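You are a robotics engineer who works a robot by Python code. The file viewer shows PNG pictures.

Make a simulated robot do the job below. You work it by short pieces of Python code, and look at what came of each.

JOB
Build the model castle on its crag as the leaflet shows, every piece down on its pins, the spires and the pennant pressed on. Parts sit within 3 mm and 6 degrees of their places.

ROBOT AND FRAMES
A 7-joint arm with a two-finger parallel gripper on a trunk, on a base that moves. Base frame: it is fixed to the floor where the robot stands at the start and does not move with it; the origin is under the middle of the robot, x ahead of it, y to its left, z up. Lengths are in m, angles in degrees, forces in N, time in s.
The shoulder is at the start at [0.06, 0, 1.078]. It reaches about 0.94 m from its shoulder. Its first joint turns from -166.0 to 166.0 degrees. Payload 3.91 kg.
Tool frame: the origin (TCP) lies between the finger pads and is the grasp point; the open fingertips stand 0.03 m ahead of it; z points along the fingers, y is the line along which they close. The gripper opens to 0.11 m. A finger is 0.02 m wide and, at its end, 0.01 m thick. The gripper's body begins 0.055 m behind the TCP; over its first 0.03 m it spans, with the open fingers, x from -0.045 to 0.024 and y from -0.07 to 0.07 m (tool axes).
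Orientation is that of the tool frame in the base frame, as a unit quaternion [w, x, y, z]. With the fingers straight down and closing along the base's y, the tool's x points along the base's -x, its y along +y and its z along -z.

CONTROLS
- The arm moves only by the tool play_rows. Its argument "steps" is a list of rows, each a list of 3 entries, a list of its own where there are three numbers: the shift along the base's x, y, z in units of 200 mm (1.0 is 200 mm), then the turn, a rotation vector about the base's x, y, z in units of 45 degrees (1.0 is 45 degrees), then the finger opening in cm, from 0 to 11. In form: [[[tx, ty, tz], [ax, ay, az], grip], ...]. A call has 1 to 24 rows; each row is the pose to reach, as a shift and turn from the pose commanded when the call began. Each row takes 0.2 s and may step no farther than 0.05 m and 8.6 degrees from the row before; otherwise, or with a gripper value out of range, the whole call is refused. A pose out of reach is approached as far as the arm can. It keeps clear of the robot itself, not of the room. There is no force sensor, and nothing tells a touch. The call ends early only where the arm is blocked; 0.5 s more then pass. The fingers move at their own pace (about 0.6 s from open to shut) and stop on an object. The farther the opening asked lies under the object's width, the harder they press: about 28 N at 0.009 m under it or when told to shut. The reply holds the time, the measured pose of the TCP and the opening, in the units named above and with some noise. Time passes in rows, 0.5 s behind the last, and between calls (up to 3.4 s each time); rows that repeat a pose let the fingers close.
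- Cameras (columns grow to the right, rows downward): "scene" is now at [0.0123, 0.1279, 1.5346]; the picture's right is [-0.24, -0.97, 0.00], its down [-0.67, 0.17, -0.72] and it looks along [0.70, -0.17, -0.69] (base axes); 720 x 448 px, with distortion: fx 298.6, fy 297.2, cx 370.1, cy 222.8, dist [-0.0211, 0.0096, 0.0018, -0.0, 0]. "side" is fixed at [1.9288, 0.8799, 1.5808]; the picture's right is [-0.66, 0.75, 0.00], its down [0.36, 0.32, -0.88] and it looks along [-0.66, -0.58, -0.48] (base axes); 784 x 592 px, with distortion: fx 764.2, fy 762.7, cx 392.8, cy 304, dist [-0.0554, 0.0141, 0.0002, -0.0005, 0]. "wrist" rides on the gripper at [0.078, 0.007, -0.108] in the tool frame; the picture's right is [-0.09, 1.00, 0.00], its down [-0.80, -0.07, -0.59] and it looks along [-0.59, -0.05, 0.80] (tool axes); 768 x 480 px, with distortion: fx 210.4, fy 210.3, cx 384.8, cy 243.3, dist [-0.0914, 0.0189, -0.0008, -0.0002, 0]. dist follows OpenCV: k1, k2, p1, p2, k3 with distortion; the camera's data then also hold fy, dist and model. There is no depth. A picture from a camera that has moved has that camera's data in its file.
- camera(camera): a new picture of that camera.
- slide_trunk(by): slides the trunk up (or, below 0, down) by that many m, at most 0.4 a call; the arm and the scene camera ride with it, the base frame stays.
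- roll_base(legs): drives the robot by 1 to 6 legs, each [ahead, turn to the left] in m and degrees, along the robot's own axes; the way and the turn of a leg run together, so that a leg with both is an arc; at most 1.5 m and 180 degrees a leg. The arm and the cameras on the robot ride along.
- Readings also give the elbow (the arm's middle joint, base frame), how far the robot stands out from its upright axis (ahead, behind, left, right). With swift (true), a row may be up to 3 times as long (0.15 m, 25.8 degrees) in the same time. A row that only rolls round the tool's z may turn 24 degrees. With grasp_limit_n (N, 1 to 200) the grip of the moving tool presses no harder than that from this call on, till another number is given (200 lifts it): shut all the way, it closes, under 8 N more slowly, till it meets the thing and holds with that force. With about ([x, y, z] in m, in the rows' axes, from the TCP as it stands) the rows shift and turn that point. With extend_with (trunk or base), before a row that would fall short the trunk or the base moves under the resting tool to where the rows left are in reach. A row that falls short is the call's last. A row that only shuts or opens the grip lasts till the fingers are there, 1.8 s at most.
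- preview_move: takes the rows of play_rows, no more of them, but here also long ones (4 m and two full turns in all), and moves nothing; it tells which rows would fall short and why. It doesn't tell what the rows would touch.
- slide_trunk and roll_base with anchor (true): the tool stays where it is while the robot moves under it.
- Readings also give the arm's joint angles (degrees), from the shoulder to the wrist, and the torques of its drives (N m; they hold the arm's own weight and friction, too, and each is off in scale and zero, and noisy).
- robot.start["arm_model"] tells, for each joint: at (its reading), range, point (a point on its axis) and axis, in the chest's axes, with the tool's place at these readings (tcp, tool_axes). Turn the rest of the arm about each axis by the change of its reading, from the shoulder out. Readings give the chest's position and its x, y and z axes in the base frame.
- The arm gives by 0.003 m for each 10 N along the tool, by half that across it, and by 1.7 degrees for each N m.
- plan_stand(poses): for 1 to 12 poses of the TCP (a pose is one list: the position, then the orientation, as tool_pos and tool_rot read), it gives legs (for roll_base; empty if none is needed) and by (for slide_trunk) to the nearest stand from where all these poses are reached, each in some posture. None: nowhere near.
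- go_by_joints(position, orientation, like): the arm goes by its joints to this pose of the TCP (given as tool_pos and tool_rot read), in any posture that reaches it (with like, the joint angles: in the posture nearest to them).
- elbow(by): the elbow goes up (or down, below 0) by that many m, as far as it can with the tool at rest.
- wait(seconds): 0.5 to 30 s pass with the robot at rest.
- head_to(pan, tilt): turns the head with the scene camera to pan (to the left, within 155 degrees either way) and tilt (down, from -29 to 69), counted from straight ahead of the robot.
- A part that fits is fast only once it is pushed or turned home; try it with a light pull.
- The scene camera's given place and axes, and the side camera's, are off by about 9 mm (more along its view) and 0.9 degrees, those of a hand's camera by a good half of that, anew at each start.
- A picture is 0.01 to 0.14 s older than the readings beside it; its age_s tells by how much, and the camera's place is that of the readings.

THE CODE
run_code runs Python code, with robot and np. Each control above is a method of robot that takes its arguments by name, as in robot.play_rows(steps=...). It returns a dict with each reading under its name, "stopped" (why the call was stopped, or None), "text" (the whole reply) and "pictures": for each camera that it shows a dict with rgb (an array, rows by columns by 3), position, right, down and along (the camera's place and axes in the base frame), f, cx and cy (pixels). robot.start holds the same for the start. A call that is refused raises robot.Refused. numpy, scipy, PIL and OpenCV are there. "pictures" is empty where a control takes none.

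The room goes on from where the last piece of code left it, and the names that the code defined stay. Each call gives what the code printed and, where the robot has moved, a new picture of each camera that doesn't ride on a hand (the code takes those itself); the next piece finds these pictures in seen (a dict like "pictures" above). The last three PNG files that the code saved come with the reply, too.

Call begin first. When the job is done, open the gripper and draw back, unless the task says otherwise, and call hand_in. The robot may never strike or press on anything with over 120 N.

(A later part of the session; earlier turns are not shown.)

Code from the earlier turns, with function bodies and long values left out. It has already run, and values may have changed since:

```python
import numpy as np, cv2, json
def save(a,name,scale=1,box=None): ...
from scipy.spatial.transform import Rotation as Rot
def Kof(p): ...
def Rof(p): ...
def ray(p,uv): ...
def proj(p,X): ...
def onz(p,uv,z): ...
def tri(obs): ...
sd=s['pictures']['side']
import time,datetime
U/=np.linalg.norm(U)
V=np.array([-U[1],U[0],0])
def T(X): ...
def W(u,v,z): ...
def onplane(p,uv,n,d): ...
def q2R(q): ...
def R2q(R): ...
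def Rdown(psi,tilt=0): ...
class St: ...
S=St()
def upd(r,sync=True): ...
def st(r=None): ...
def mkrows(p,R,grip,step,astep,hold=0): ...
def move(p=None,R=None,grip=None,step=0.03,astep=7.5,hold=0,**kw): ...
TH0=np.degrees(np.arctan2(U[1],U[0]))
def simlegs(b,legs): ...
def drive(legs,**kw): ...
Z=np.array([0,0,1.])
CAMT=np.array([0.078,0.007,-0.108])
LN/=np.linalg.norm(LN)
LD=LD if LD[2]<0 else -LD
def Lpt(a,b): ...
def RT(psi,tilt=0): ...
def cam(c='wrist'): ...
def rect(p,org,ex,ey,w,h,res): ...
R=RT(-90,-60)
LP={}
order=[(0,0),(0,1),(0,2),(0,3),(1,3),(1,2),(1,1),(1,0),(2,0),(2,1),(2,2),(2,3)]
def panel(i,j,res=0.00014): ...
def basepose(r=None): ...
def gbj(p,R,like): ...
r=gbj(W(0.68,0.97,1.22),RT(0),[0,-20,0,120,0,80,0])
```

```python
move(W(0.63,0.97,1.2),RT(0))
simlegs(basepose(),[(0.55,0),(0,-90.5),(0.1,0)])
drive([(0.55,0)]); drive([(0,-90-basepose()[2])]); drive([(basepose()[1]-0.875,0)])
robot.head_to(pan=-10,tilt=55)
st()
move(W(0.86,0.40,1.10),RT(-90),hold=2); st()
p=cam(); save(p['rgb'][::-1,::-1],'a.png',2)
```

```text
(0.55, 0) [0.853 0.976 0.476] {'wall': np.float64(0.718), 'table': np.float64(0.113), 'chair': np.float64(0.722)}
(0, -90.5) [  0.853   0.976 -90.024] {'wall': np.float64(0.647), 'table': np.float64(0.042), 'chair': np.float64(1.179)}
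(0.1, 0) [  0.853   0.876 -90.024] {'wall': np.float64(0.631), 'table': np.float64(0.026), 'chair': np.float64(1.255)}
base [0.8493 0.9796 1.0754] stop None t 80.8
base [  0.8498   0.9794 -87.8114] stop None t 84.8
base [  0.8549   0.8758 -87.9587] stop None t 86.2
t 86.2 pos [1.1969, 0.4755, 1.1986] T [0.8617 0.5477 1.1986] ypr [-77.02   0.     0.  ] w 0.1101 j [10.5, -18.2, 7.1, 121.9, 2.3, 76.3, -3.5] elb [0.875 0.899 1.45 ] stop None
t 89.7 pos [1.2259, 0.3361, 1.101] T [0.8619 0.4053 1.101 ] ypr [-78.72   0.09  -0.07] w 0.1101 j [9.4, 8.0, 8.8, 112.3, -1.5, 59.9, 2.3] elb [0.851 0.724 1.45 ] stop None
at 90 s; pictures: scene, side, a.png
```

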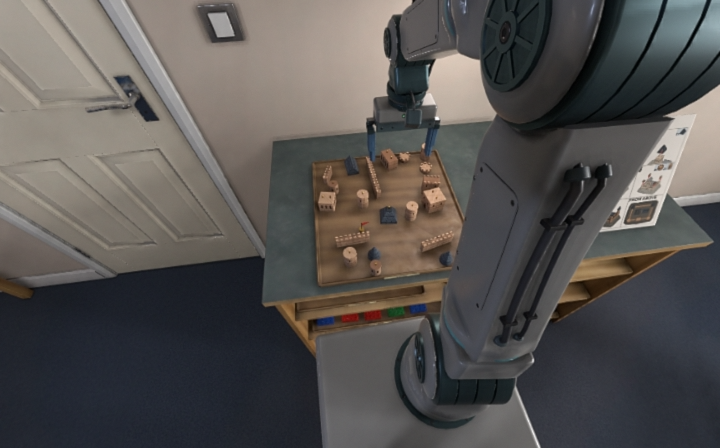

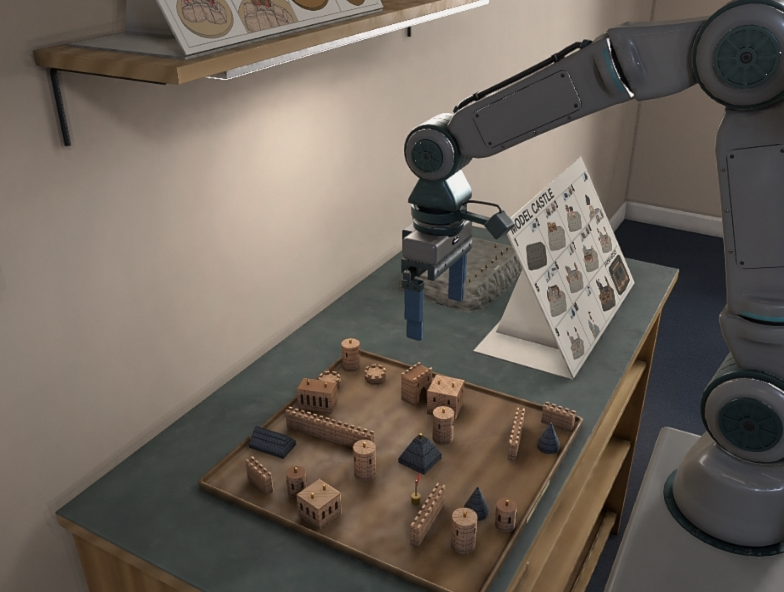

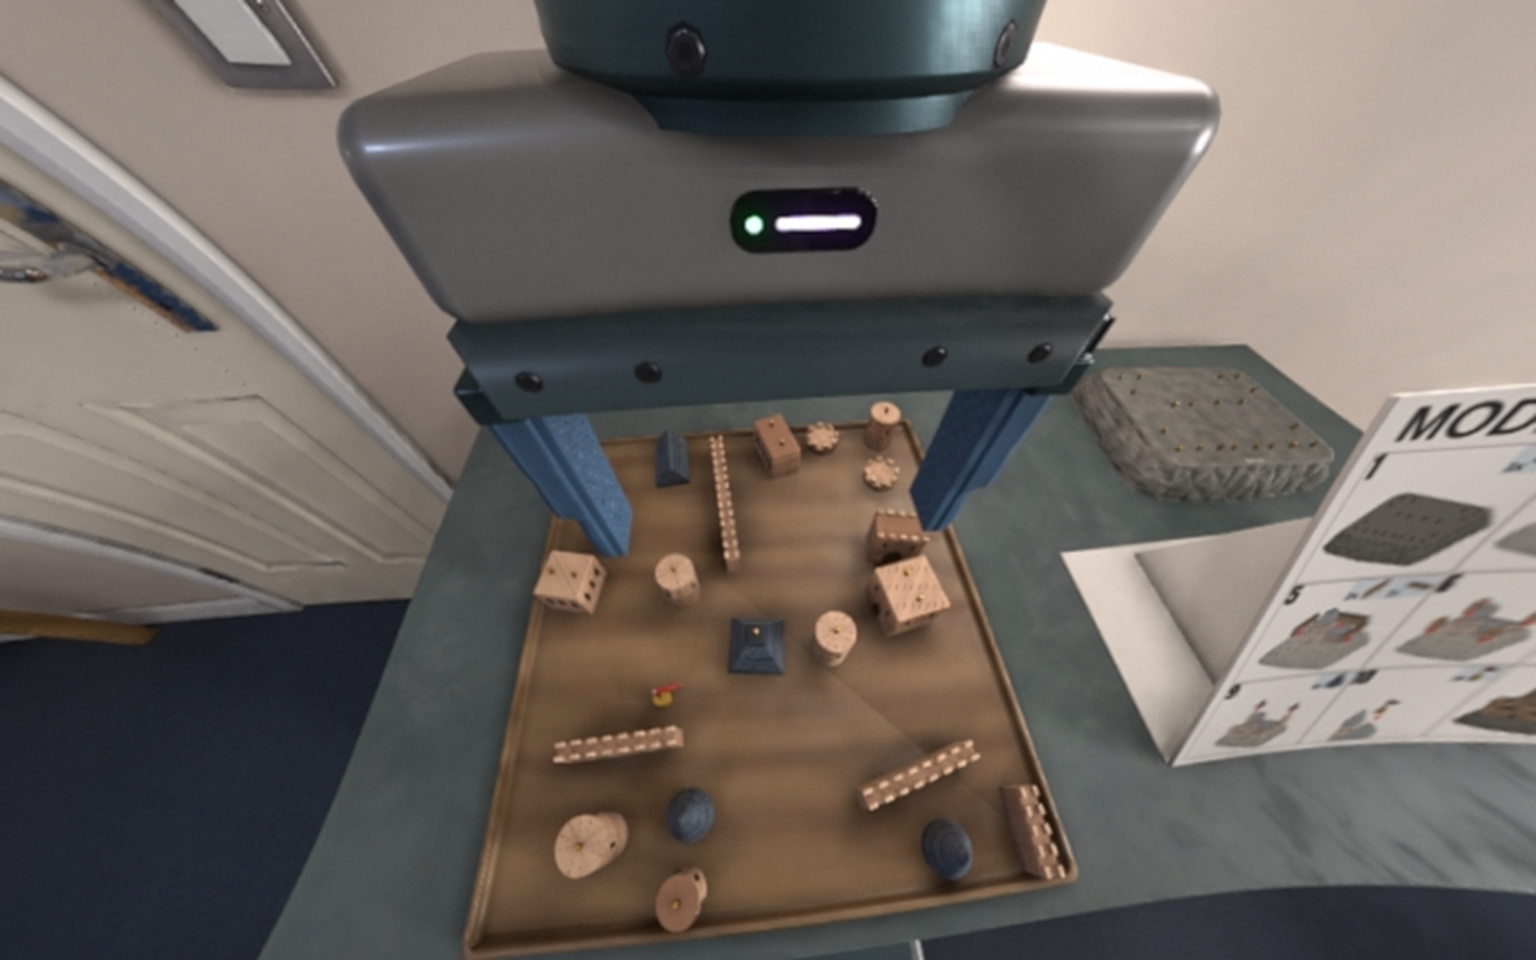

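```python
def rd(t=0.5):
    S.r=robot.wait(seconds=t); return S.r
def chk():
    p=cam(); R=q2R(S.r['tool_rot'])
    print(S.r['time_s'],'err',(np.array(S.r['tool_pos'])-S.p)*1000,'rot',(R*S.R.inv()).as_rotvec(degrees=True).round(2),'camT',R.inv().apply(p['position']-S.r['tool_pos']),'chest',S.r['chest position'],S.r['chest axes'][0],S.r['robot x, y, heading'])
for i in range(4): rd(); chk()
p0=S.p.copy()
for d in ([0.05,0,0],[0,0,0],[-0.05,0,0],[0,0,0],[0,-0.1,-0.08],[0,0,0],[0,0,-0.08],[0,0,0]):
    move(p0+d); print(d); chk(); rd(1); chk()
```

```text
90.2 err [0.7496 5.4936 0.8   ] rot [-0.09  0.07 -0.24] camT [ 0.0784  0.0044 -0.1086] chest [1.1238, 0.7955, 1.0773] [0.2372, -0.9715, -0.0001] [1.1244, 0.7986, -76.3]
90.7 err [0.7496 5.5936 0.8   ] rot [-0.09  0.07 -0.24] camT [ 0.0784  0.0043 -0.1087] chest [1.1238, 0.7956, 1.0773] [0.2372, -0.9715, 0.0] [1.1244, 0.7986, -76.3]
91.2 err [0.7496 5.5936 0.8   ] rot [-0.09  0.07 -0.24] camT [ 0.0783  0.0043 -0.1087] chest [1.1238, 0.7956, 1.0773] [0.2372, -0.9715, 0.0] [1.1244, 0.7986, -76.3]
91.7 err [0.7496 5.5936 0.8   ] rot [-0.09  0.07 -0.24] camT [ 0.0783  0.0043 -0.1087] chest [1.1238, 0.7956, 1.0773] [0.2372, -0.9715, 0.0] [1.1244, 0.7986, -76.3]
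[0.05, 0, 0]
92.6 err [-0.4504  0.5936 -0.7   ] rot [ 0.07  0.09 -0.24] camT [ 0.0799  0.0053 -0.1074] chest [1.1236, 0.7957, 1.0773] [0.2373, -0.9714, 0.0001] [1.1244, 0.7986, -76.3]
93.6 err [-0.1504  0.1936 -0.5   ] rot [ 0.07  0.09 -0.24] camT [ 0.08    0.0052 -0.1074] chest [1.1238, 0.7956, 1.0773] [0.2372, -0.9715, 0.0] [1.1244, 0.7986, -76.3]
[0, 0, 0]
94.3 err [-2.0504  2.3936 -1.5   ] rot [ 0.    0.   -0.24] camT [ 0.0774  0.0057 -0.1086] chest [1.1236, 0.7956, 1.0773] [0.2371, -0.9715, 0.0] [1.1244, 0.7986, -76.3]
95.3 err [-1.1504  1.8936 -0.6   ] rot [ 0.07  0.09 -0.24] camT [ 0.0789  0.0043 -0.1091] chest [1.1238, 0.7956, 1.0773] [0.2372, -0.9715, 0.0] [1.1244, 0.7986, -76.3]
[-0.05, 0, 0]
96.2 err [-1.2504 -0.7064  1.9   ] rot [ 0.09 -0.07 -0.24] camT [ 0.08    0.0073 -0.109 ] chest [1.1238, 0.7955, 1.0773] [0.2371, -0.9715, -0.0001] [1.1244, 0.7986, -76.3]
97.2 err [-0.9504 -0.7064  2.    ] rot [ 0.07  0.09 -0.24] camT [ 0.08    0.0072 -0.109 ] chest [1.1237, 0.7956, 1.0773] [0.2372, -0.9715, 0.0] [1.1244, 0.7986, -76.3]
[0, 0, 0]
98.0 err [-1.2504 -1.1064  0.3   ] rot [-0.02  0.16 -0.4 ] camT [ 0.0787  0.0065 -0.1103] chest [1.1237, 0.7956, 1.0773] [0.2373, -0.9714, 0.0] [1.1244, 0.7986, -76.3]
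99.0 err [-1.4504 -1.1064  0.4   ] rot [-0.09  0.07 -0.24] camT [ 0.0784  0.0068 -0.1104] chest [1.1238, 0.7956, 1.0773] [0.2372, -0.9715, 0.0] [1.1244, 0.7986, -76.3]
[0, -0.1, -0.08]
100.5 err [-4.2504  0.6936  1.9   ] rot [ 0.07  0.09 -0.24] camT [ 0.0795  0.0073 -0.107 ] chest [1.1238, 0.7955, 1.0773] [0.2372, -0.9715, -0.0001] [1.1244, 0.7986, -76.3]
101.5 err [-4.1504  0.6936  1.8   ] rot [ 0.07  0.09 -0.24] camT [ 0.0796  0.0074 -0.1069] chest [1.1238, 0.7955, 1.0773] [0.2372, -0.9715, -0.0001] [1.1244, 0.7986, -76.3]
[0, 0, 0]
103.0 err [-1.0504 -0.9064  0.7   ] rot [-0.09  0.07 -0.24] camT [ 0.078   0.0055 -0.1073] chest [1.1238, 0.795, 1.0773] [0.2372, -0.9715, -0.0006] [1.1244, 0.7986, -76.3]
104.0 err [-1.1504 -0.7064  0.9   ] rot [ 0.07  0.09 -0.24] camT [ 0.0783  0.0056 -0.1071] chest [1.1238, 0.7956, 1.0773] [0.2372, -0.9715, 0.0] [1.1244, 0.7986, -76.3]
[0, 0, -0.08]
105.1 err [-0.5504  1.1936 -1.6   ] rot [ 0.07  0.09 -0.24] camT [ 0.0791  0.0038 -0.1096] chest [1.1236, 0.7958, 1.0773] [0.2372, -0.9715, 0.0002] [1.1244, 0.7986, -76.3]
106.1 err [-0.3504  0.9936 -1.3   ] rot [-0.09  0.07 -0.24] camT [ 0.0788  0.0037 -0.1098] chest [1.1238, 0.7956, 1.0773] [0.2372, -0.9715, 0.0] [1.1244, 0.7986, -76.3]
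[0, 0, 0]
107.1 err [-0.5504  1.2936 -0.6   ] rot [-0.09  0.07 -0.24] camT [ 0.0788  0.0041 -0.1088] chest [1.1237, 0.7954, 1.0773] [0.2372, -0.9715, -0.0002] [1.1244, 0.7986, -76.3]
108.1 err [-0.4504  1.4936 -1.1   ] rot [ 0.07  0.09 -0.24] camT [ 0.0789  0.0042 -0.1087] chest [1.1238, 0.7956, 1.0773] [0.2372, -0.9715, 0.0] [1.1244, 0.7986, -76.3]
at 108 s; pictures: scene, side
```

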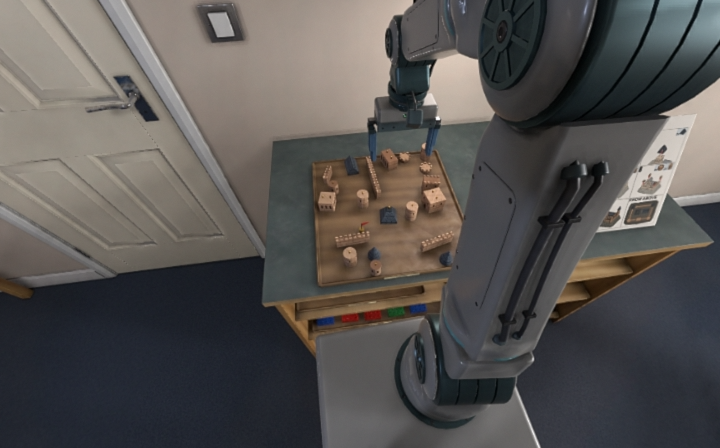

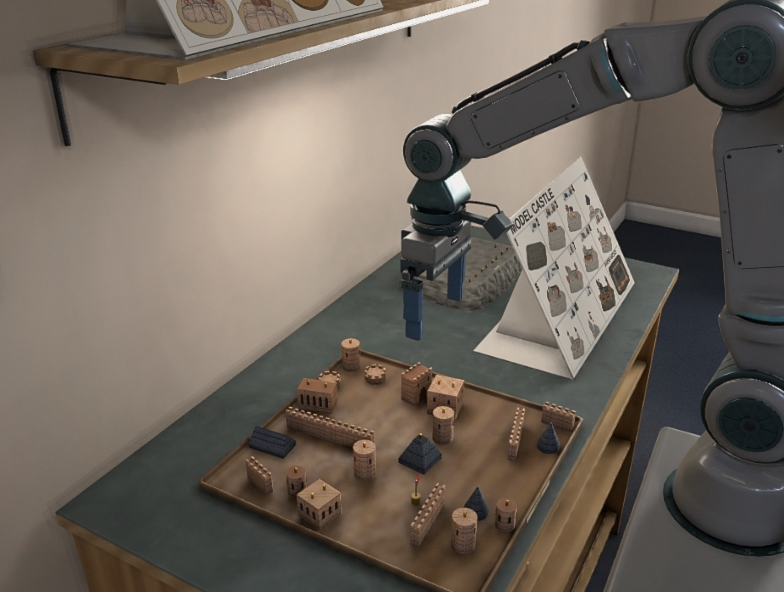

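```python
_cam=cam
def cam(c='wrist'):
    p=_cam(c); p['cp']=S.p.copy(); p['cR']=S.R; p['chest']=np.array(S.r['chest position']); p['cax']=np.array(S.r['chest axes']); p['t']=S.r['time_s']; return p
def snap(t=0.6):
    rd(t); return cam()
CAL=[]
poses=[(0.86,0.40,1.02,-90,0),(0.76,0.45,0.97,-90,0),(0.86,0.48,0.97,-90,0),(0.97,0.48,0.97,-90,0),(0.97,0.36,0.97,-90,0),(0.86,0.35,0.97,-90,0),(0.75,0.34,0.97,-90,0),
(0.75,0.22,0.97,-90,0),(0.86,0.22,0.97,-90,0),(0.97,0.23,0.97,-90,0),
(0.95,0.25,0.97,-135,0),(0.95,0.25,0.97,-180,0),(0.8,0.25,0.97,-180,0),(0.76,0.36,0.97,-180,0),(0.95,0.38,0.97,-180,0),(0.95,0.5,0.97,-180,0),(0.76,0.5,0.97,-180,0),(0.86,0.38,1.02,-180,0),(0.86,0.38,1.0,-180,-20),(0.86,0.38,1.0,-135,0),
(0.86,0.38,1.0,-90,-20),(0.86,0.38,1.0,-90,15),(0.86,0.38,1.0,-45,0),(0.86,0.38,1.02,0,0),(0.9,0.38,1.0,0,-20),(0.97,0.5,0.97,0,0),(0.78,0.5,0.97,0,0),(0.78,0.36,0.97,0,0),(0.97,0.36,0.97,0,0),(0.97,0.24,0.97,0,0),(0.78,0.23,0.97,0,0),(0.8,0.25,0.97,45,0),(0.86,0.38,1.0,60,0),(0.86,0.38,1.0,-30,0),(0.86,0.40,1.02,-90,0)]
t0=time.time()
for u,v,z,ps,ti in poses:
    r=move(W(u,v,z),RT(ps,ti))
    if r['stopped']: break
    p=snap(); CAL.append(p)
    print((u,v,z,ps,ti),S.R.inv().apply(p['position']-S.p)*1000,(S.R.inv()*Rot.from_matrix(Rof(p))).as_euler('ZYX',degrees=True).round(2),S.r['joint angles'],S.r['chest position'][2])
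print(time.time()-t0)
```

```text
(0.86, 0.4, 1.02, -90, 0) [  81.6643    3.5651 -110.9   ] [ 95.32  -0.05 -36.45] [7.9, 14.3, 7.1, 118.4, -2.5, 47.5, 2.9] 1.0773
(0.76, 0.45, 0.97, -90, 0) [  79.0352    3.8943 -108.7   ] [ 95.18  -0.09 -36.39] [19.5, 15.6, 2.7, 127.8, -1.4, 36.7, -13.5] 1.0773
(0.86, 0.48, 0.97, -90, 0) [  80.5117    5.4757 -107.    ] [ 95.27  -0.18 -36.39] [7.3, 10.9, 6.5, 135.5, -2.3, 33.7, 3.3] 1.0773
(0.97, 0.48, 0.97, -90, 0) [  81.0103    4.6396 -109.4   ] [ 95.28  -0.13 -36.53] [-6.6, 12.8, 11.0, 132.2, -4.3, 35.4, 23.2] 1.0773
(0.97, 0.36, 0.97, -90, 0) [  79.268     6.2126 -109.5   ] [ 95.27  -0.03 -36.46] [-3.0, 26.2, 11.3, 110.4, -7.2, 44.1, 20.6] 1.0771
(0.86, 0.35, 0.97, -90, 0) [  80.7157    3.0342 -109.2   ] [ 95.18  -0.06 -36.36] [9.5, 25.7, 9.5, 111.3, -6.1, 43.5, 5.7] 1.0771
(0.75, 0.34, 0.97, -90, 0) [  76.3421    5.2892 -106.    ] [ 95.25  -0.08 -36.48] [20.7, 28.5, 7.7, 106.6, -5.3, 45.2, -8.0] 1.0771
(0.75, 0.22, 0.97, -90, 0) [  77.6119    5.1365 -104.8   ] [ 95.3   -0.13 -36.48] [16.5, 43.7, 7.1, 78.7, -5.8, 57.9, -6.0] 1.0771
(0.86, 0.22, 0.97, -90, 0) [  77.0873    4.8036 -108.5   ] [ 95.27  -0.04 -36.47] [6.3, 42.2, 7.2, 81.1, -5.8, 57.1, 4.5] 1.0771
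(0.97, 0.23, 0.97, -90, 0) [  80.0123    5.1082 -106.8   ] [ 95.22  -0.06 -36.42] [-3.4, 42.4, 8.9, 81.2, -7.2, 57.0, 16.2] 1.0777
(0.95, 0.25, 0.97, -135, 0) [  76.6159    3.7728 -109.2   ] [ 95.03   0.05 -36.39] [-8.5, 38.8, -1.9, 87.2, 1.6, 54.1, 53.1] 1.0777
(0.95, 0.25, 0.97, -180, 0) [  74.6755    4.4644 -110.1   ] [ 94.97  -0.17 -36.35] [-15.8, 39.3, -12.7, 87.4, 10.1, 54.5, 91.9] 1.0777
(0.8, 0.25, 0.97, -180, 0) [  73.9472    5.9645 -109.1   ] [ 94.97  -0.15 -36.2 ] [-1.4, 39.2, -13.8, 87.9, 10.9, 54.4, 76.2] 1.0777
(0.76, 0.36, 0.97, -180, 0) [  76.3582    4.4388 -108.1   ] [ 94.94  -0.14 -36.34] [1.5, 26.4, -15.4, 111.2, 10.0, 43.8, 69.3] 1.0777
(0.95, 0.38, 0.97, -180, 0) [  77.8701    3.4966 -105.2   ] [ 94.9   -0.21 -36.3 ] [-21.2, 24.0, -13.2, 115.8, 8.4, 41.2, 94.7] 1.0777
(0.95, 0.5, 0.97, -180, 0) [  75.2302    5.9247 -106.8   ] [ 94.85  -0.16 -36.34] [-27.4, 10.7, -14.0, 136.4, 5.1, 33.4, 101.3] 1.0777
(0.76, 0.5, 0.97, -180, 0) [  73.5787    3.3512 -106.8   ] [ 94.95  -0.25 -36.23] [-2.4, 11.3, -23.6, 136.4, 8.4, 33.7, 64.0] 1.0777
(0.86, 0.38, 1.02, -180, 0) [  73.3243    5.8955 -109.1   ] [ 95.    -0.17 -36.33] [-14.2, 18.0, -18.9, 114.4, 7.9, 48.9, 82.9] 1.0777
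(0.86, 0.38, 1.0, -180, -20) [  76.7557    6.7007 -108.7079] [ 95.09   0.06 -36.44] [-27.6, 22.6, -24.2, 115.0, -14.5, 47.6, 107.0] 1.0768
(0.86, 0.38, 1.0, -135, 0) [  76.9695    5.1758 -109.7   ] [ 94.89   0.02 -36.76] [-4.2, 19.0, -6.8, 115.5, 3.0, 45.5, 42.6] 1.0768
(0.86, 0.38, 1.0, -90, -20) [  79.0207    5.1382 -108.1488] [ 95.2   -0.36 -36.68] [3.1, 11.9, 2.0, 129.2, -3.2, 18.8, 3.8] 1.0768
(0.86, 0.38, 1.0, -90, 15) [  76.8388    5.9452 -108.9242] [ 95.26  -0.13 -36.3 ] [3.9, 26.2, 2.9, 105.2, -1.3, 63.8, 1.9] 1.0768
(0.86, 0.38, 1.0, -45, 0) [  80.9604    6.8375 -107.9   ] [ 95.11  -0.24 -36.48] [11.8, 19.2, 12.0, 115.9, -5.8, 45.2, -39.3] 1.0768
(0.86, 0.38, 1.02, 0, 0) [  80.9269    8.6505 -109.1   ] [ 95.1    0.   -36.42] [19.7, 18.1, 21.2, 114.5, -8.7, 48.9, -81.6] 1.0768
(0.9, 0.38, 1.0, 0, -20) [  80.3438    8.4213 -109.3753] [ 95.08  -0.07 -36.22] [30.6, 22.8, 29.9, 116.1, 12.3, 44.6, -99.4] 1.0768
(0.97, 0.5, 0.97, 0, 0) [  80.0435    7.5552 -108.2   ] [ 95.    -0.17 -36.75] [5.8, 11.7, 25.4, 135.2, -8.7, 34.2, -61.6] 1.0768
(0.78, 0.5, 0.97, 0, 0) [  80.5266    8.8659 -108.8   ] [ 95.01  -0.08 -36.29] [30.1, 9.3, 15.2, 137.2, -4.5, 33.7, -99.4] 1.0768
(0.78, 0.36, 0.97, 0, 0) [  79.3544    7.9065 -108.7   ] [ 95.    -0.03 -36.31] [23.4, 25.6, 14.5, 111.9, -9.2, 43.4, -91.6] 1.0767
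(0.97, 0.36, 0.97, 0, 0) [  79.172     8.5982 -110.    ] [ 95.01  -0.01 -36.4 ] [1.6, 26.7, 17.1, 110.5, -11.1, 44.3, -66.2] 1.0767
(0.97, 0.24, 0.97, 0, 0) [  78.6425    9.2163 -111.9   ] [ 94.98  -0.04 -36.31] [1.1, 41.1, 16.0, 84.1, -12.7, 56.6, -69.9] 1.0767
(0.78, 0.23, 0.97, 0, 0) [  79.841    10.1569 -109.    ] [ 94.99  -0.03 -36.34] [19.4, 41.8, 15.4, 83.1, -12.4, 56.7, -89.0] 1.0768
(0.8, 0.25, 0.97, 45, 0) [  79.0527    9.2861 -109.8   ] [ 94.97  -0.1  -36.21] [25.4, 40.7, 26.2, 88.4, -20.6, 55.5, -126.0] 1.0768
(0.86, 0.38, 1.0, 60, 0) [  78.5844    8.8576 -109.7   ] [ 95.01   0.15 -36.5 ] [30.7, 22.1, 34.9, 115.5, -17.0, 47.4, -134.2] 1.0768
(0.86, 0.38, 1.0, -30, 0) [  80.7423    8.1196 -108.5   ] [ 95.15  -0.09 -36.58] [14.7, 19.4, 15.4, 115.9, -7.1, 45.4, -53.0] 1.0768
(0.86, 0.4, 1.02, -90, 0) [  78.3686    3.7003 -109.4   ] [ 95.09   0.08 -36.51] [5.5, 14.7, 4.4, 118.1, -1.5, 47.3, 1.9] 1.0768
73.3051540851593
at 183 s; pictures: scene, side
```

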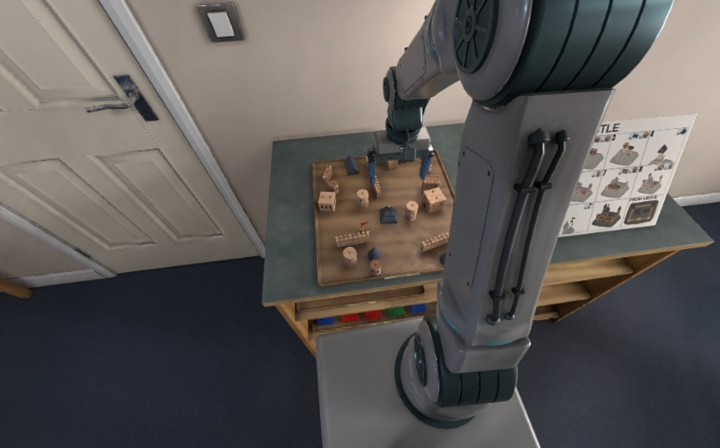

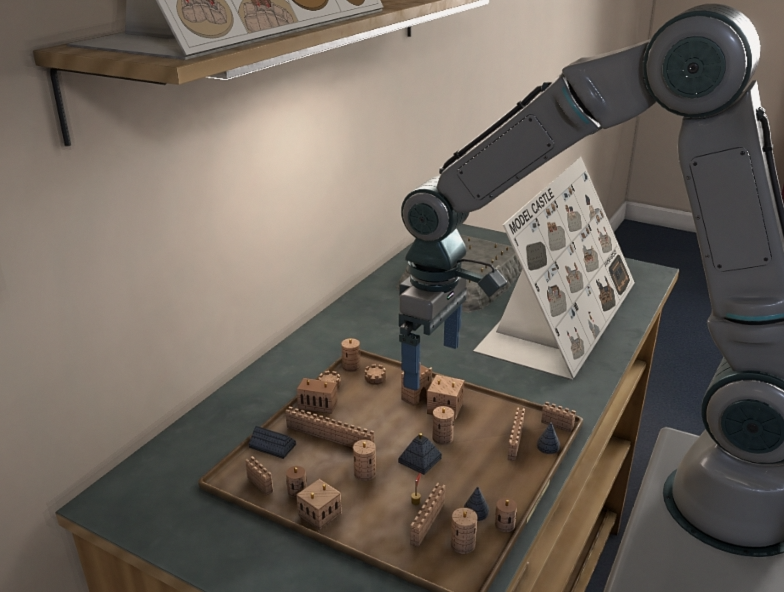

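```python
import pickle
def flip(a): return np.ascontiguousarray(a[::-1,::-1])
q=[flip(CAL[i]['rgb'])[190:480,130:640] for i in (6,4)]
save(np.vstack(q),'a.png',3)
q=[flip(CAL[i]['rgb'])[190:480,130:640] for i in (7,9)]
save(np.vstack(q),'b.png',3)
save(rect(CAL[0],W(1.12,0.10,0.86),-U,V,0.5,0.52,0.0004),'c.png')
```

```text
at 183 s; pictures: a.png, b.png, c.png
```

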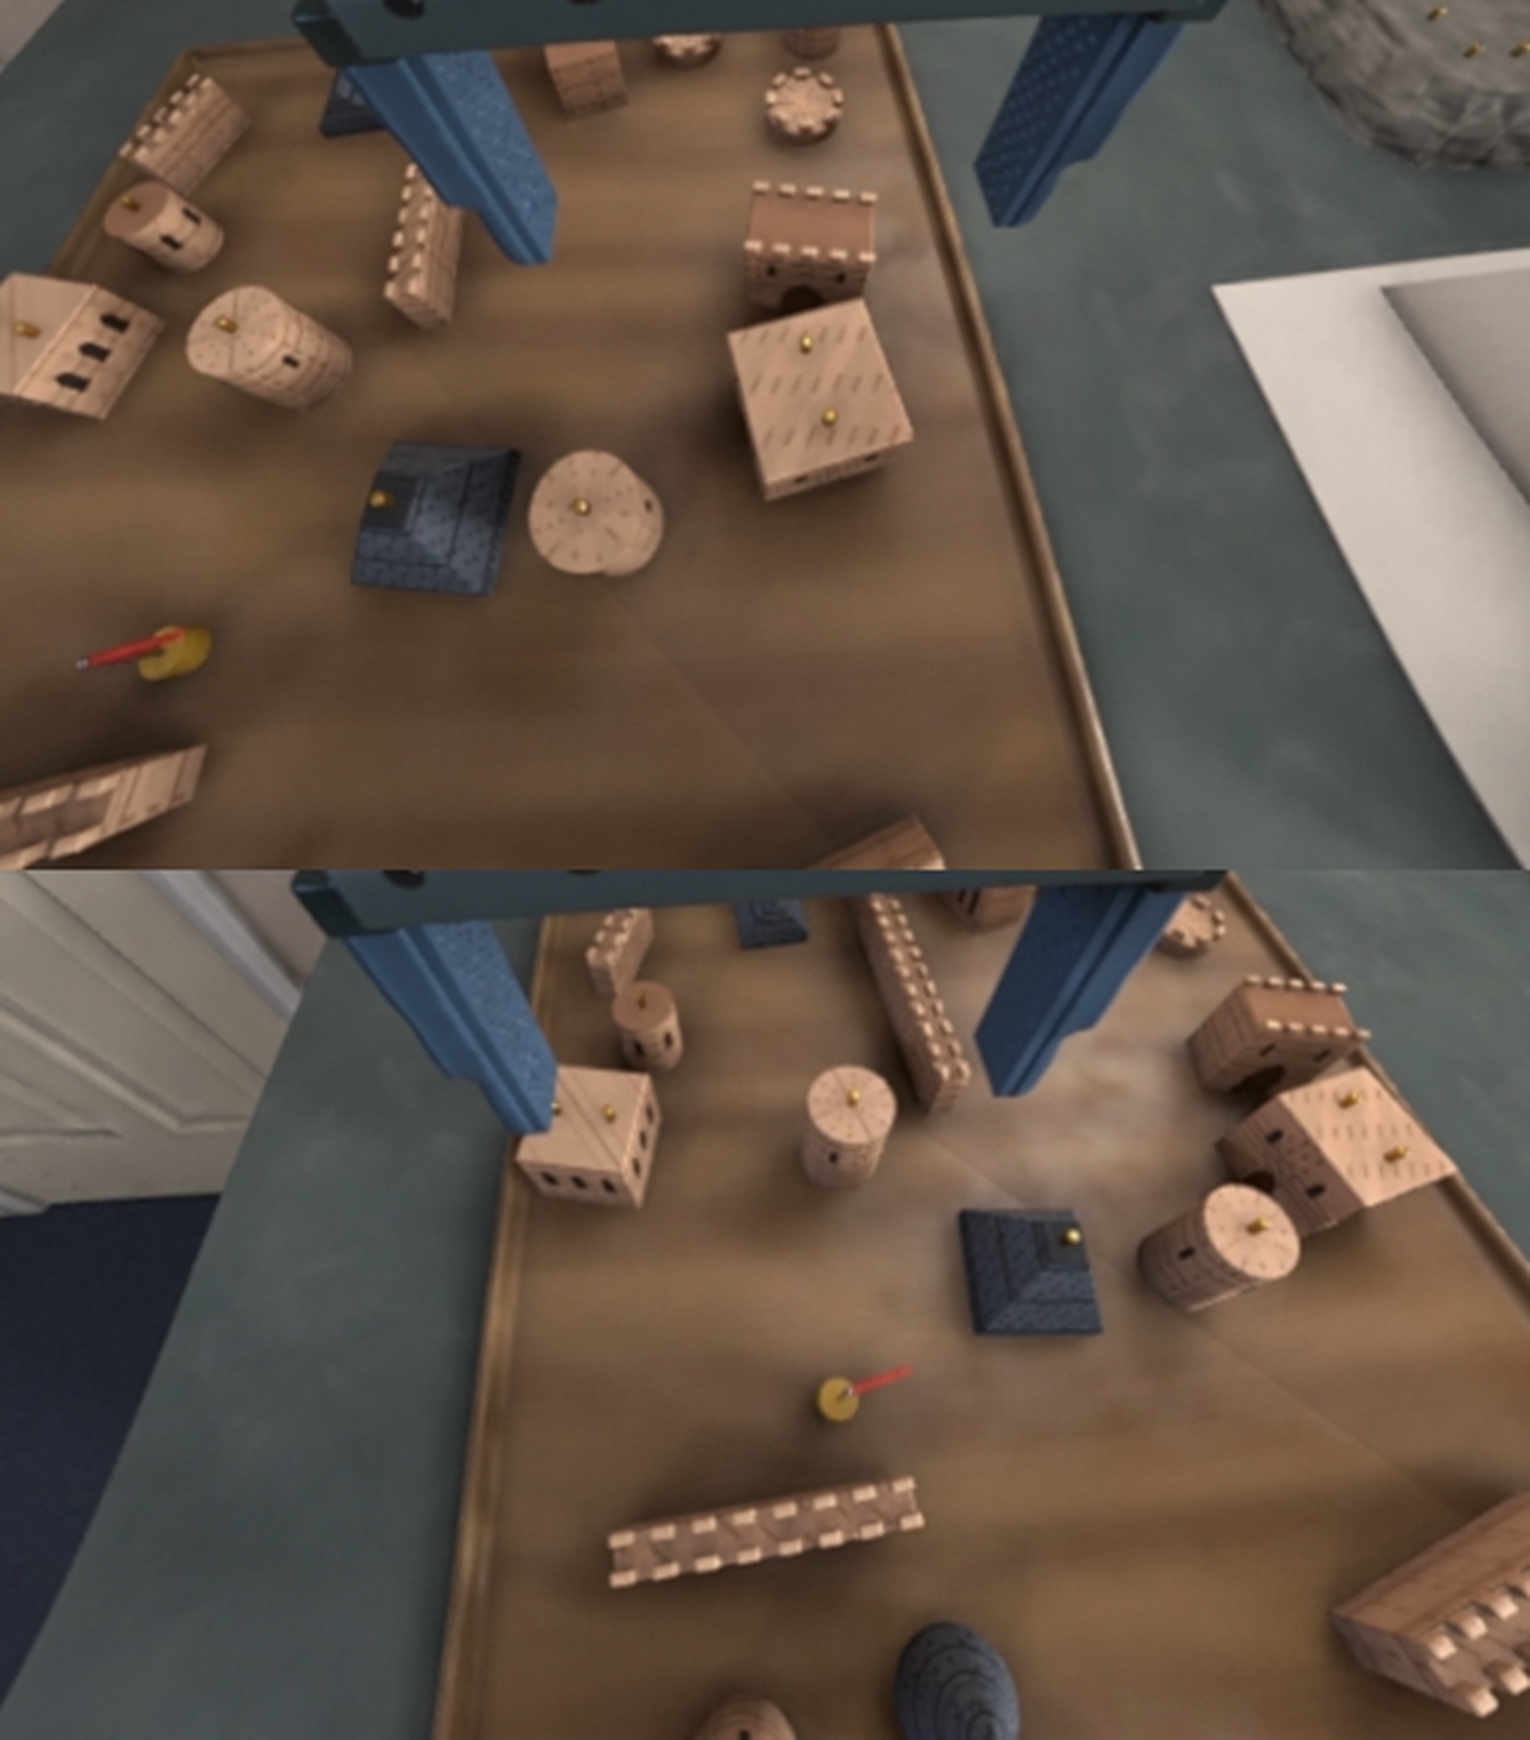

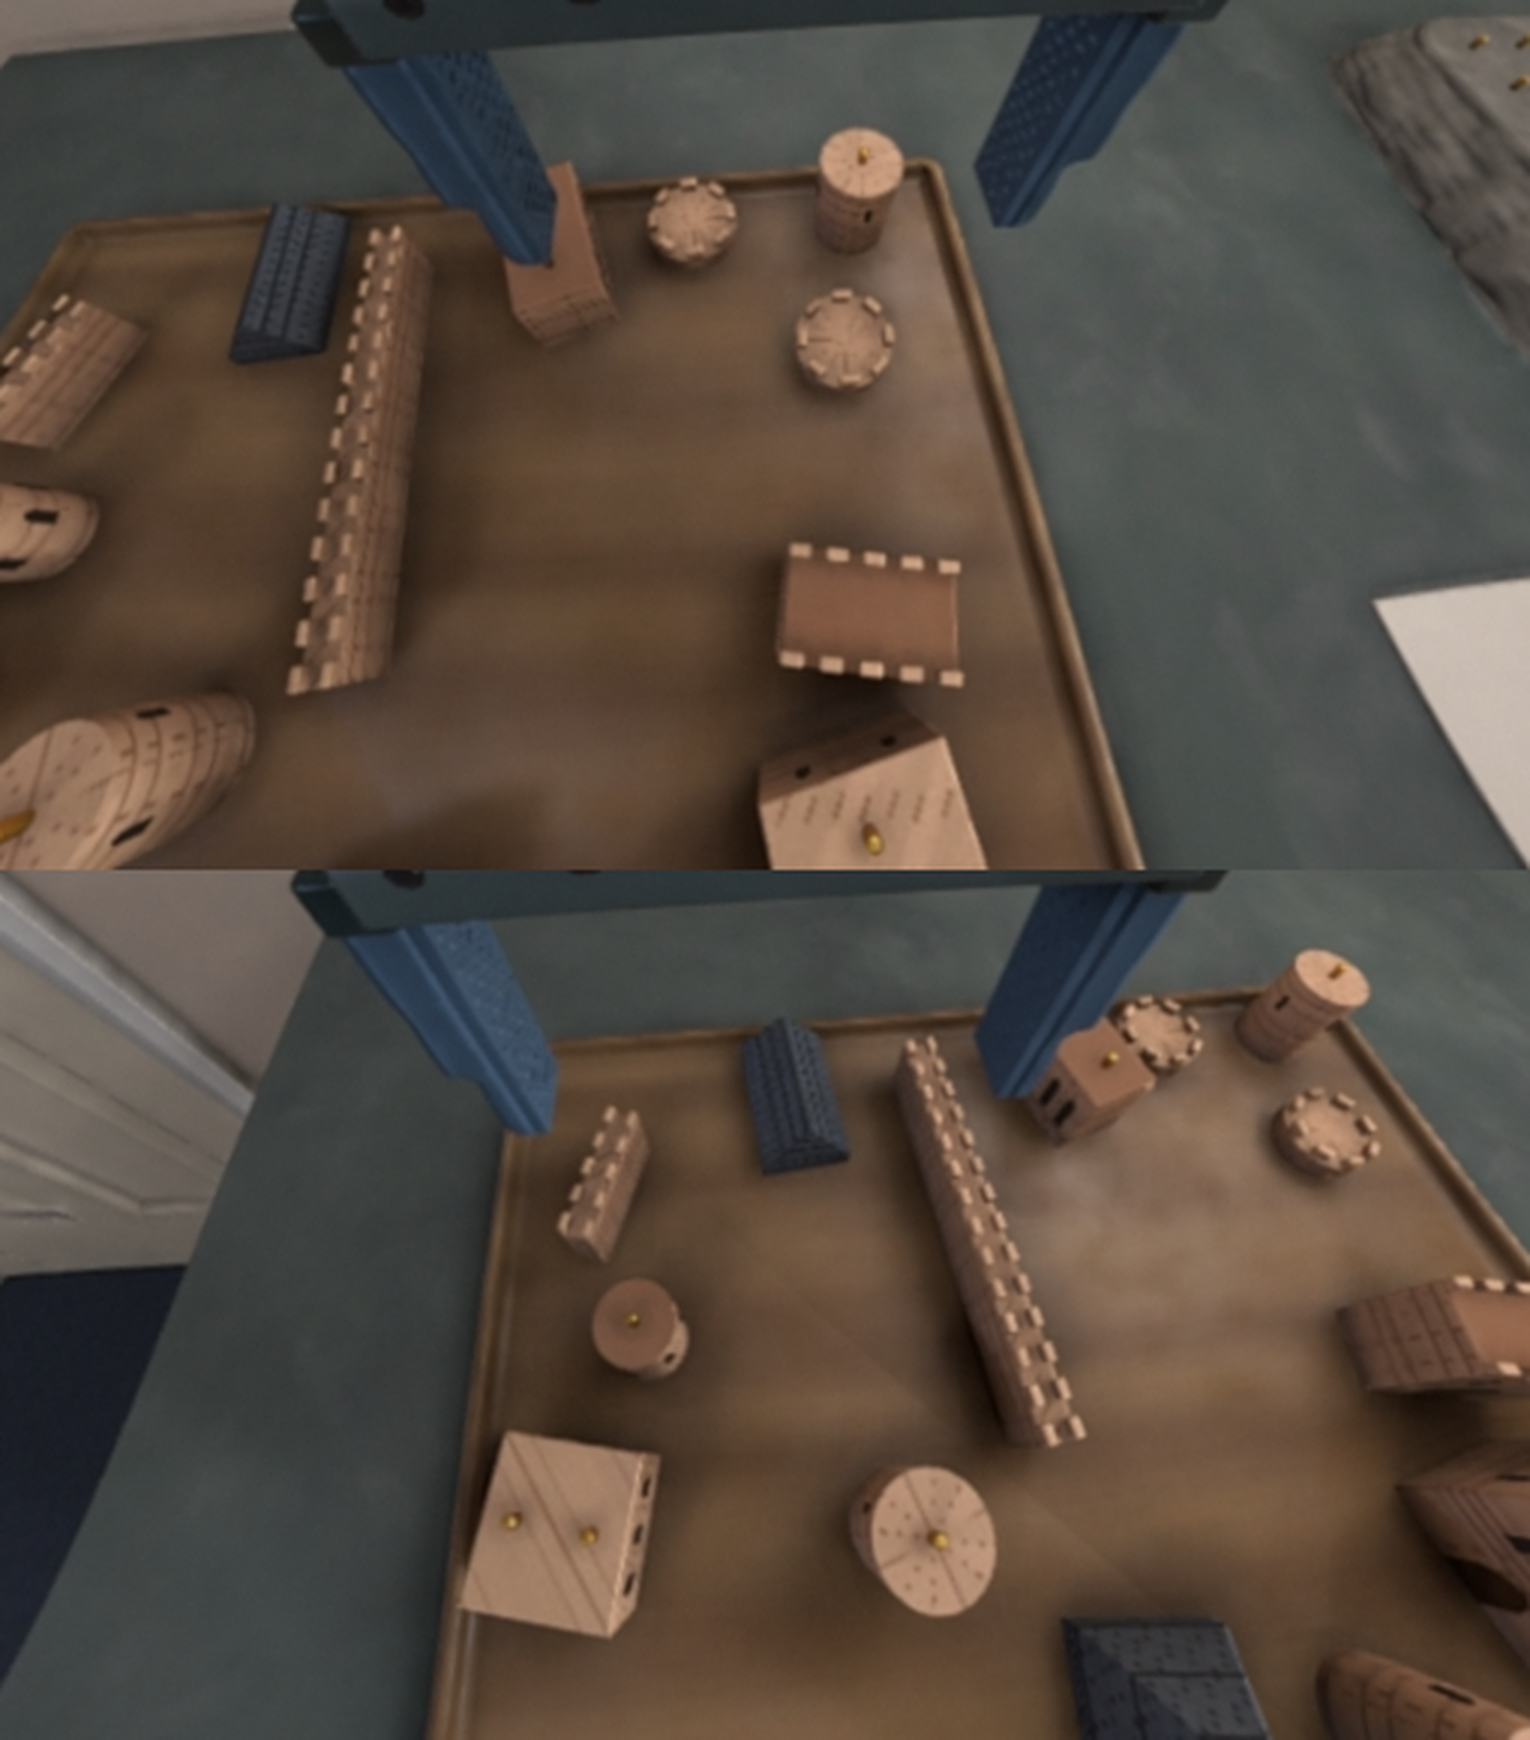

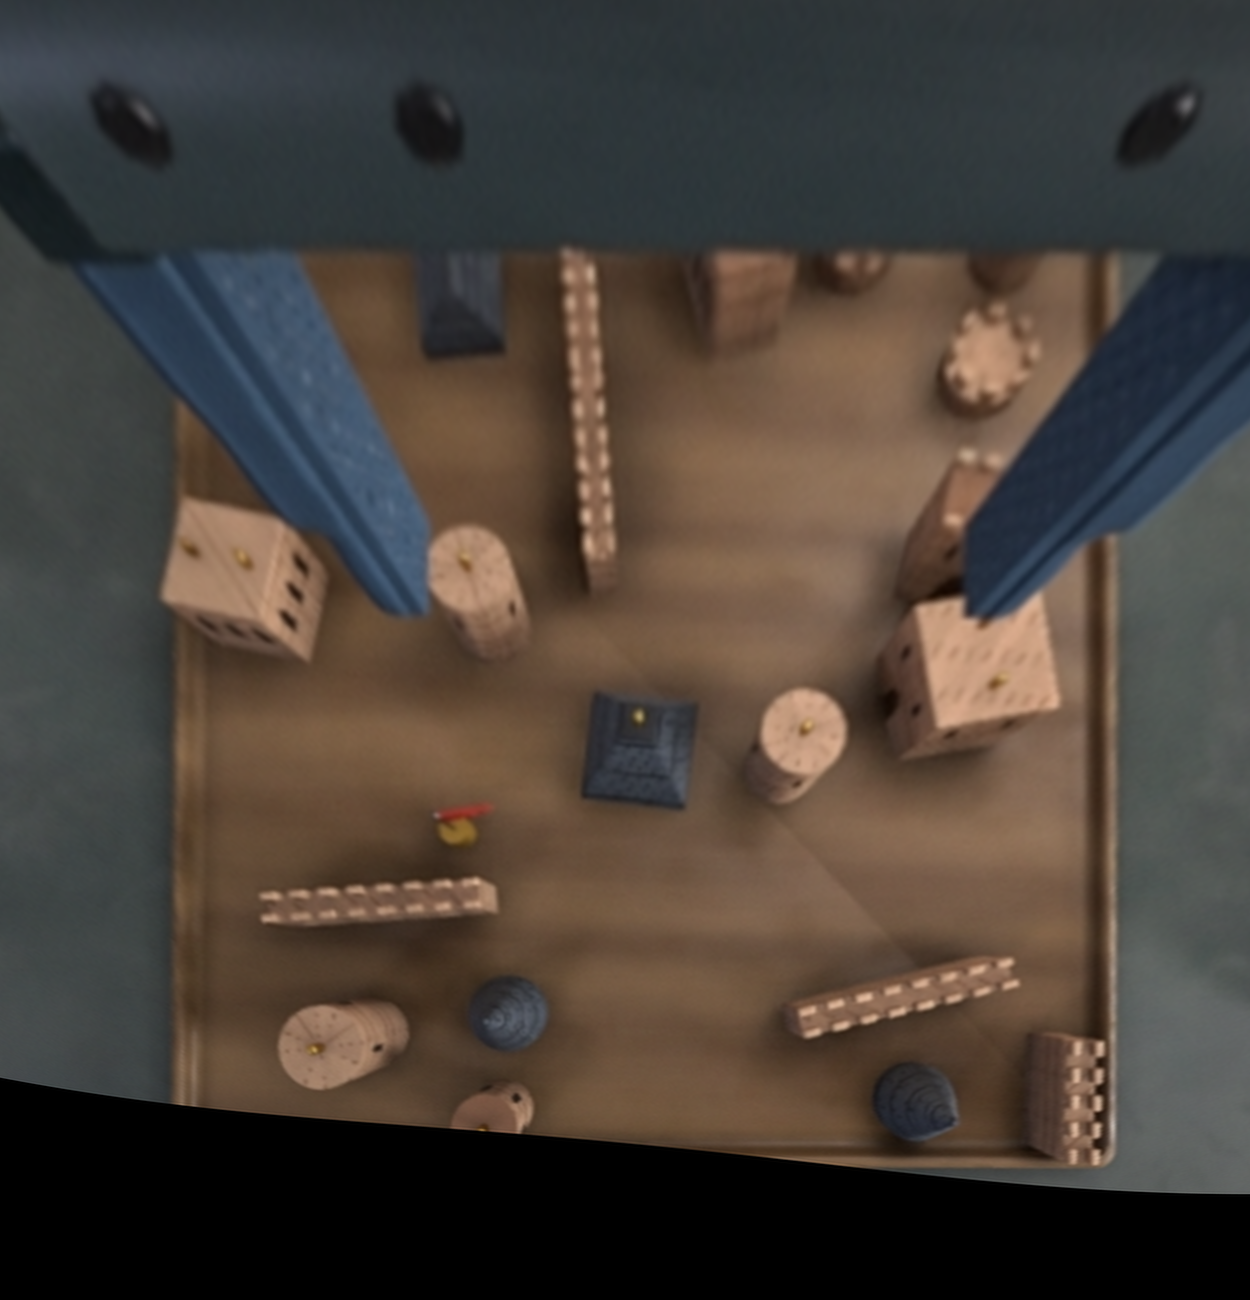

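```python
from scipy import ndimage as ndi
from scipy.optimize import least_squares
def gold(a):
    a=a.astype('f4'); R_,G,B=a[...,0],a[...,1],a[...,2]
    return (G-B)-0.8*(R_-G)
def blobs(p,th=18,amin=4,amax=160):
    g=gold(p['rgb']); g=cv2.GaussianBlur(g,(0,0),0.7)
    bg=cv2.morphologyEx(g,cv2.MORPH_OPEN,np.ones((13,13),'u1')); g=g-bg
    lab,n=ndi.label(g>th); out=[]
    for i,sl in enumerate(ndi.find_objects(lab)):
        m=lab[sl]==i+1
        if not amin<=m.sum()<=amax: continue
        sl2=tuple(slice(max(0,x.start-2),x.stop+2) for x in sl)
        m=ndi.binary_dilation(lab[sl2]==i+1,iterations=2); gg=g[sl2]; pk=gg[m].max()
        wt=np.clip((gg/pk-0.25)/0.4,0,1)*m
        yy,xx=np.mgrid[sl2[0].start:sl2[0].start+gg.shape[0],sl2[1].start:sl2[1].start+gg.shape[1]]
        out.append(((wt*xx).sum()/wt.sum(),(wt*yy).sum()/wt.sum(),wt.sum(),pk))
    return np.array(out).reshape(-1,4)
for p in CAL: p['bl']=blobs(p)
# seeds from side camera
seedpx={'tA':(350.7,341.3),'tB':(443.5,410),'tC':(364.3,444.7),'tD':(465,514),'uA':(295.7,470),'uB':(507,502.7),'kl1':(439,382),'kl2':(453,385),'ku1':(312.3,496),'ku2':(324.7,487),'h1':(308,382),'h2':(325.7,385),'py':(420.7,435.3)}
pins={}
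for n,uv in seedpx.items():
    best=None
    for z in np.arange(0.85,0.90,0.003):
      for dx in (-0.006,0,0.006):
       for dy in (-0.006,0,0.006):
        X=onz(sd,uv,z)+[dx,dy,0]; sc_=0
        for p in CAL:
            d=np.linalg.norm(p['bl'][:,:2]-proj(p,X),axis=1).min(); sc_+=np.exp(-(d/6)**2)
        if best is None or sc_>best[0]: best=(sc_,X)
    pins[n]=best[1]; print(n,round(best[0],1),T(best[1]))
```

```text
tA 4.8 [0.7098 0.1665 0.886 ]
tB 12.9 [0.8027 0.3974 0.88  ]
tC 9.9 [0.9328 0.3356 0.88  ]
tD 7.2 [0.9878 0.5158 0.874 ]
uA 6.2 [1.0137 0.2716 0.859 ]
uB 9.0 [0.9298 0.551  0.862 ]
kl1 10.1 [0.7376 0.3519 0.88  ]
kl2 10.8 [0.7341 0.3752 0.88  ]
ku1 5.5 [1.0455 0.3221 0.859 ]
ku2 7.2 [1.0234 0.3279 0.868 ]
h1 5.5 [0.836  0.1691 0.874 ]
h2 7.0 [0.8253 0.1963 0.871 ]
py 15.8 [0.8673 0.3923 0.874 ]
at 183 s; pictures: none, as the robot has not moved
```

```python
KW=dict(f=210.4,fy=210.3,cx=384.8,cy=243.3,dist=np.array([-0.0914,0.0189,-0.0008,-0.0002,0.]))
def pj(c,K=KW):
    x=c[...,0]/c[...,2];y=c[...,1]/c[...,2];r2=x*x+y*y
    k1,k2,p1,p2,k3=K['dist'];f=1+k1*r2+k2*r2**2+k3*r2**3
    return np.stack([(x*f+2*p1*x*y+p2*(r2+2*x*x))*K['f']+K['cx'],(y*f+p1*(r2+2*y*y)+2*p2*x*y)*K['fy']+K['cy']],-1)
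HR0=Rot.from_euler('ZYX',[95.05,-0.08,-36.4],degrees=True)
names=list(pins); P=np.array([pins[n] for n in names])
he=np.r_[0.078,0.007,-0.108,0,0,0]; wo=np.zeros(3)
def campose(p,he,wo,d=None):
    Rt=Rot.from_rotvec(wo)*p['cR']; c=p['cp']+Rt.apply(he[:3]); Rc=Rt*HR0*Rot.from_rotvec(he[3:])
    if d is not None: c=c+d[:3]; Rc=Rot.from_rotvec(d[3:])*Rc
    return c,Rc.as_matrix()
def assoc(P,th,D=None):
    ob=[]
    for i,p in enumerate(CAL):
        c,Rm=campose(p,he,wo,None if D is None else D[i]); uv=pj((P-c)@Rm)
        for k in range(len(P)):
            d=np.linalg.norm(p['bl'][:,:2]-uv[k],axis=1); j=d.argmin()
            if d[j]<th and 8<uv[k,0]<760 and 8<uv[k,1]<300: ob.append((i,k,*p['bl'][j,:2]))
    return np.array(ob)
for th in (12,10,7,4,3):
    ob=assoc(P,th); I=ob[:,0].astype(int);Kk=ob[:,1].astype(int)
    def res(x):
        he=x[:6];wo=x[6:9];P=x[9:].reshape(-1,3)
        cs=[campose(p,he,wo) for p in CAL]; C=np.array([c[0] for c in cs])[I];Rm=np.array([c[1] for c in cs])[I]
        return np.r_[(pj(np.einsum('ni,nij->nj',P[Kk]-C,Rm))-ob[:,2:]).ravel(),wo/0.005*0.5,(he[:3]-[0.078,0.007,-0.108])/0.005*0.5]
    o=least_squares(res,np.r_[he,wo,P.ravel()],loss='soft_l1',f_scale=0.7,x_scale=0.001)
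    he=o.x[:6];wo=o.x[6:9];P=o.x[9:].reshape(-1,3)
    print(th,len(ob),np.sqrt(np.mean(o.fun**2)),he[:3]*1000,np.degrees(he[3:]),np.degrees(wo))
for n,X,k in zip(names,P,range(99)): print(n,T(X),(Kk==k).sum())
e=o.fun[:-6].reshape(-1,2)
for i in range(len(CAL)): print(i,(I==i).sum(),e[I==i].mean(0).round(2),e[I==i].std(0).round(2),end=' | ')
```

```text
12 179 1.3774586118090164 [  80.9305   10.7453 -112.4694] [-0.4216  0.1326  0.0477] [-0.0314  0.1188  0.0592]
10 188 1.2597767735492857 [  80.9848   10.5237 -113.7586] [-0.4151  0.2629 -0.1247] [ 0.0043  0.3301 -0.1597]
7 187 1.252868507209802 [  80.7903   10.1209 -113.9095] [-0.3562  0.3469 -0.0995] [-0.0654  0.29   -0.203 ]
4 180 1.1082211067101677 [  80.8582   10.5341 -113.8757] [-0.3851  0.2858 -0.1294] [-0.0922  0.2609 -0.2087]
3 170 0.9605020713082238 [  80.6835   11.1003 -113.17  ] [-0.386   0.1106 -0.034 ] [-0.1339  0.1727 -0.0186]
tA [0.7088 0.1655 0.8864] 9
tB [0.8093 0.3958 0.8848] 20
tC [0.9368 0.334  0.8844] 16
tD [0.9919 0.5169 0.8832] 12
uA [1.0169 0.2705 0.8702] 9
uB [0.9328 0.5507 0.8692] 14
kl1 [0.7394 0.3531 0.8813] 16
kl2 [0.7353 0.3763 0.8802] 16
ku1 [1.0491 0.3209 0.8716] 7
ku2 [1.028  0.3255 0.8709] 10
h1 [0.8369 0.165  0.8755] 8
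h2 [0.8293 0.1944 0.8765] 11
py [0.8716 0.3897 0.8763] 22
0 2 [-0.69 -0.84] [0.22 0.06] | 1 4 [0.18 0.58] [0.4  0.24] | 2 4 [ 0.72 -0.85] [0.45 0.57] | 3 3 [-0.74 -0.73] [0.2  0.04] | 4 6 [-0.06 -0.32] [0.39 0.31] | 5 6 [-1.55 -0.05] [0.33 0.28] | 6 6 [0.07 1.1 ] [0.64 0.34] | 7 4 [-0.12  0.21] [1.05 0.72] | 8 7 [-0.37  0.7 ] [0.32 0.71] | 9 6 [ 0.22 -1.1 ] [0.57 0.62] | 10 6 [-0.8  -0.08] [0.57 0.19] | 11 6 [-1.04  0.91] [1.07 0.3 ] | 12 5 [ 0.39 -0.01] [0.72 0.16] | 13 3 [ 0.29 -1.96] [0.58 0.29] | 14 2 [-0.16 -2.59] [0.14 0.36] | 15 6 [-0.02 -1.37] [0.93 0.21] | 16 4 [-1.85 -0.82] [0.32 0.29] | 17 4 [-0.61  0.53] [0.32 0.44] | 18 6 [ 1.51 -0.  ] [0.53 0.38] | 19 6 [1.24 0.27] [0.52 0.32] | 20 6 [0.09 1.07] [0.33 0.09] | 21 6 [ 0.56 -0.42] [0.43 0.2 ] | 22 5 [-0.26 -0.75] [0.24 0.12] | 23 6 [ 0.2  -1.11] [0.21 0.42] | 24 5 [-1.01 -1.65] [0.91 0.36] | 25 3 [-1.65  0.59] [0.89 0.38] | 26 4 [-0.2   0.53] [0.34 0.44] | 27 4 [-0.84  0.57] [0.58 0.54] | 28 6 [0.46 1.36] [0.15 0.59] | 29 1 [ 0.09 -1.81] [0. 0.] | 30 7 [1.65 0.2 ] [0.34 0.22] | 31 3 [ 0.48 -1.25] [0.18 1.13] | 32 7 [0.   0.28] [0.34 0.59] | 33 6 [0.49 0.35] [0.33 0.25] | 34 5 [0.41 0.59] [0.28 0.3 ] |
at 183 s; pictures: none, as the robot has not moved
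```

```python
def fit(posef,x0,ob,extra=None):
    I=ob[:,0].astype(int);Kk=ob[:,1].astype(int)
    B=[posef(p) for p in CAL]; C0=np.array([b[0] for b in B]); Rb=np.array([b[1] for b in B])
    def res(x):
        C=C0+Rb@x[:3]; Rm=Rb@Rot.from_rotvec(x[3:6]).as_matrix(); P=x[6:].reshape(-1,3)
        return (pj(np.einsum('ni,nij->nj',P[Kk]-C[I],Rm[I]))-ob[:,2:]).ravel()
    o=least_squares(res,np.r_[x0,P.ravel()],loss='soft_l1',f_scale=0.5,x_scale=0.001)
    e=o.fun.reshape(-1,2); m=np.array([e[I==i].mean(0) for i in range(len(CAL)) if (I==i).sum()>2])
    print('rms',np.sqrt(np.mean(o.fun**2)).round(3),'img mean rms',np.sqrt((m**2).mean()).round(3),o.x[:3]*1000,np.degrees(o.x[3:6]))
    return o
ob=assoc(P,6)
o1=fit(lambda p:(p['position'],Rof(p)),np.zeros(6),ob)
o2=fit(lambda p:(p['cp']+p['cR'].apply(CAMT),Rof(p)),np.zeros(6),ob)
o3=fit(lambda p:(p['tp']+p['cR'].apply(CAMT),Rof(p)),np.zeros(6),ob)
o4=fit(lambda p:(p['position'],(p['cR']*HR0).as_matrix()),np.zeros(6),ob)
o5=fit(lambda p:((p['position']+p['cp']+p['cR'].apply(CAMT))/2,Rof(p)),np.zeros(6),ob)
```

```text
rms 0.809 img mean rms 0.666 [ 2.7513 -1.3507 -4.5726] [-0.2934  0.3613 -0.008 ]
rms 1.109 img mean rms 0.956 [ 3.3164  2.0449 -6.7997] [-0.1799  0.211   0.0369]
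rms 0.803 img mean rms 0.701 [ 2.569   0.2696 -4.189 ] [-0.0345  0.383   0.0447]
rms 0.941 img mean rms 0.78 [ 2.7706 -2.9024 -3.2889] [-0.4349  0.3396 -0.0094]
rms 0.689 img mean rms 0.574 [ 3.0904  0.1772 -5.138 ] [-0.1927  0.2734 -0.0117]
at 183 s; pictures: none, as the robot has not moved
```

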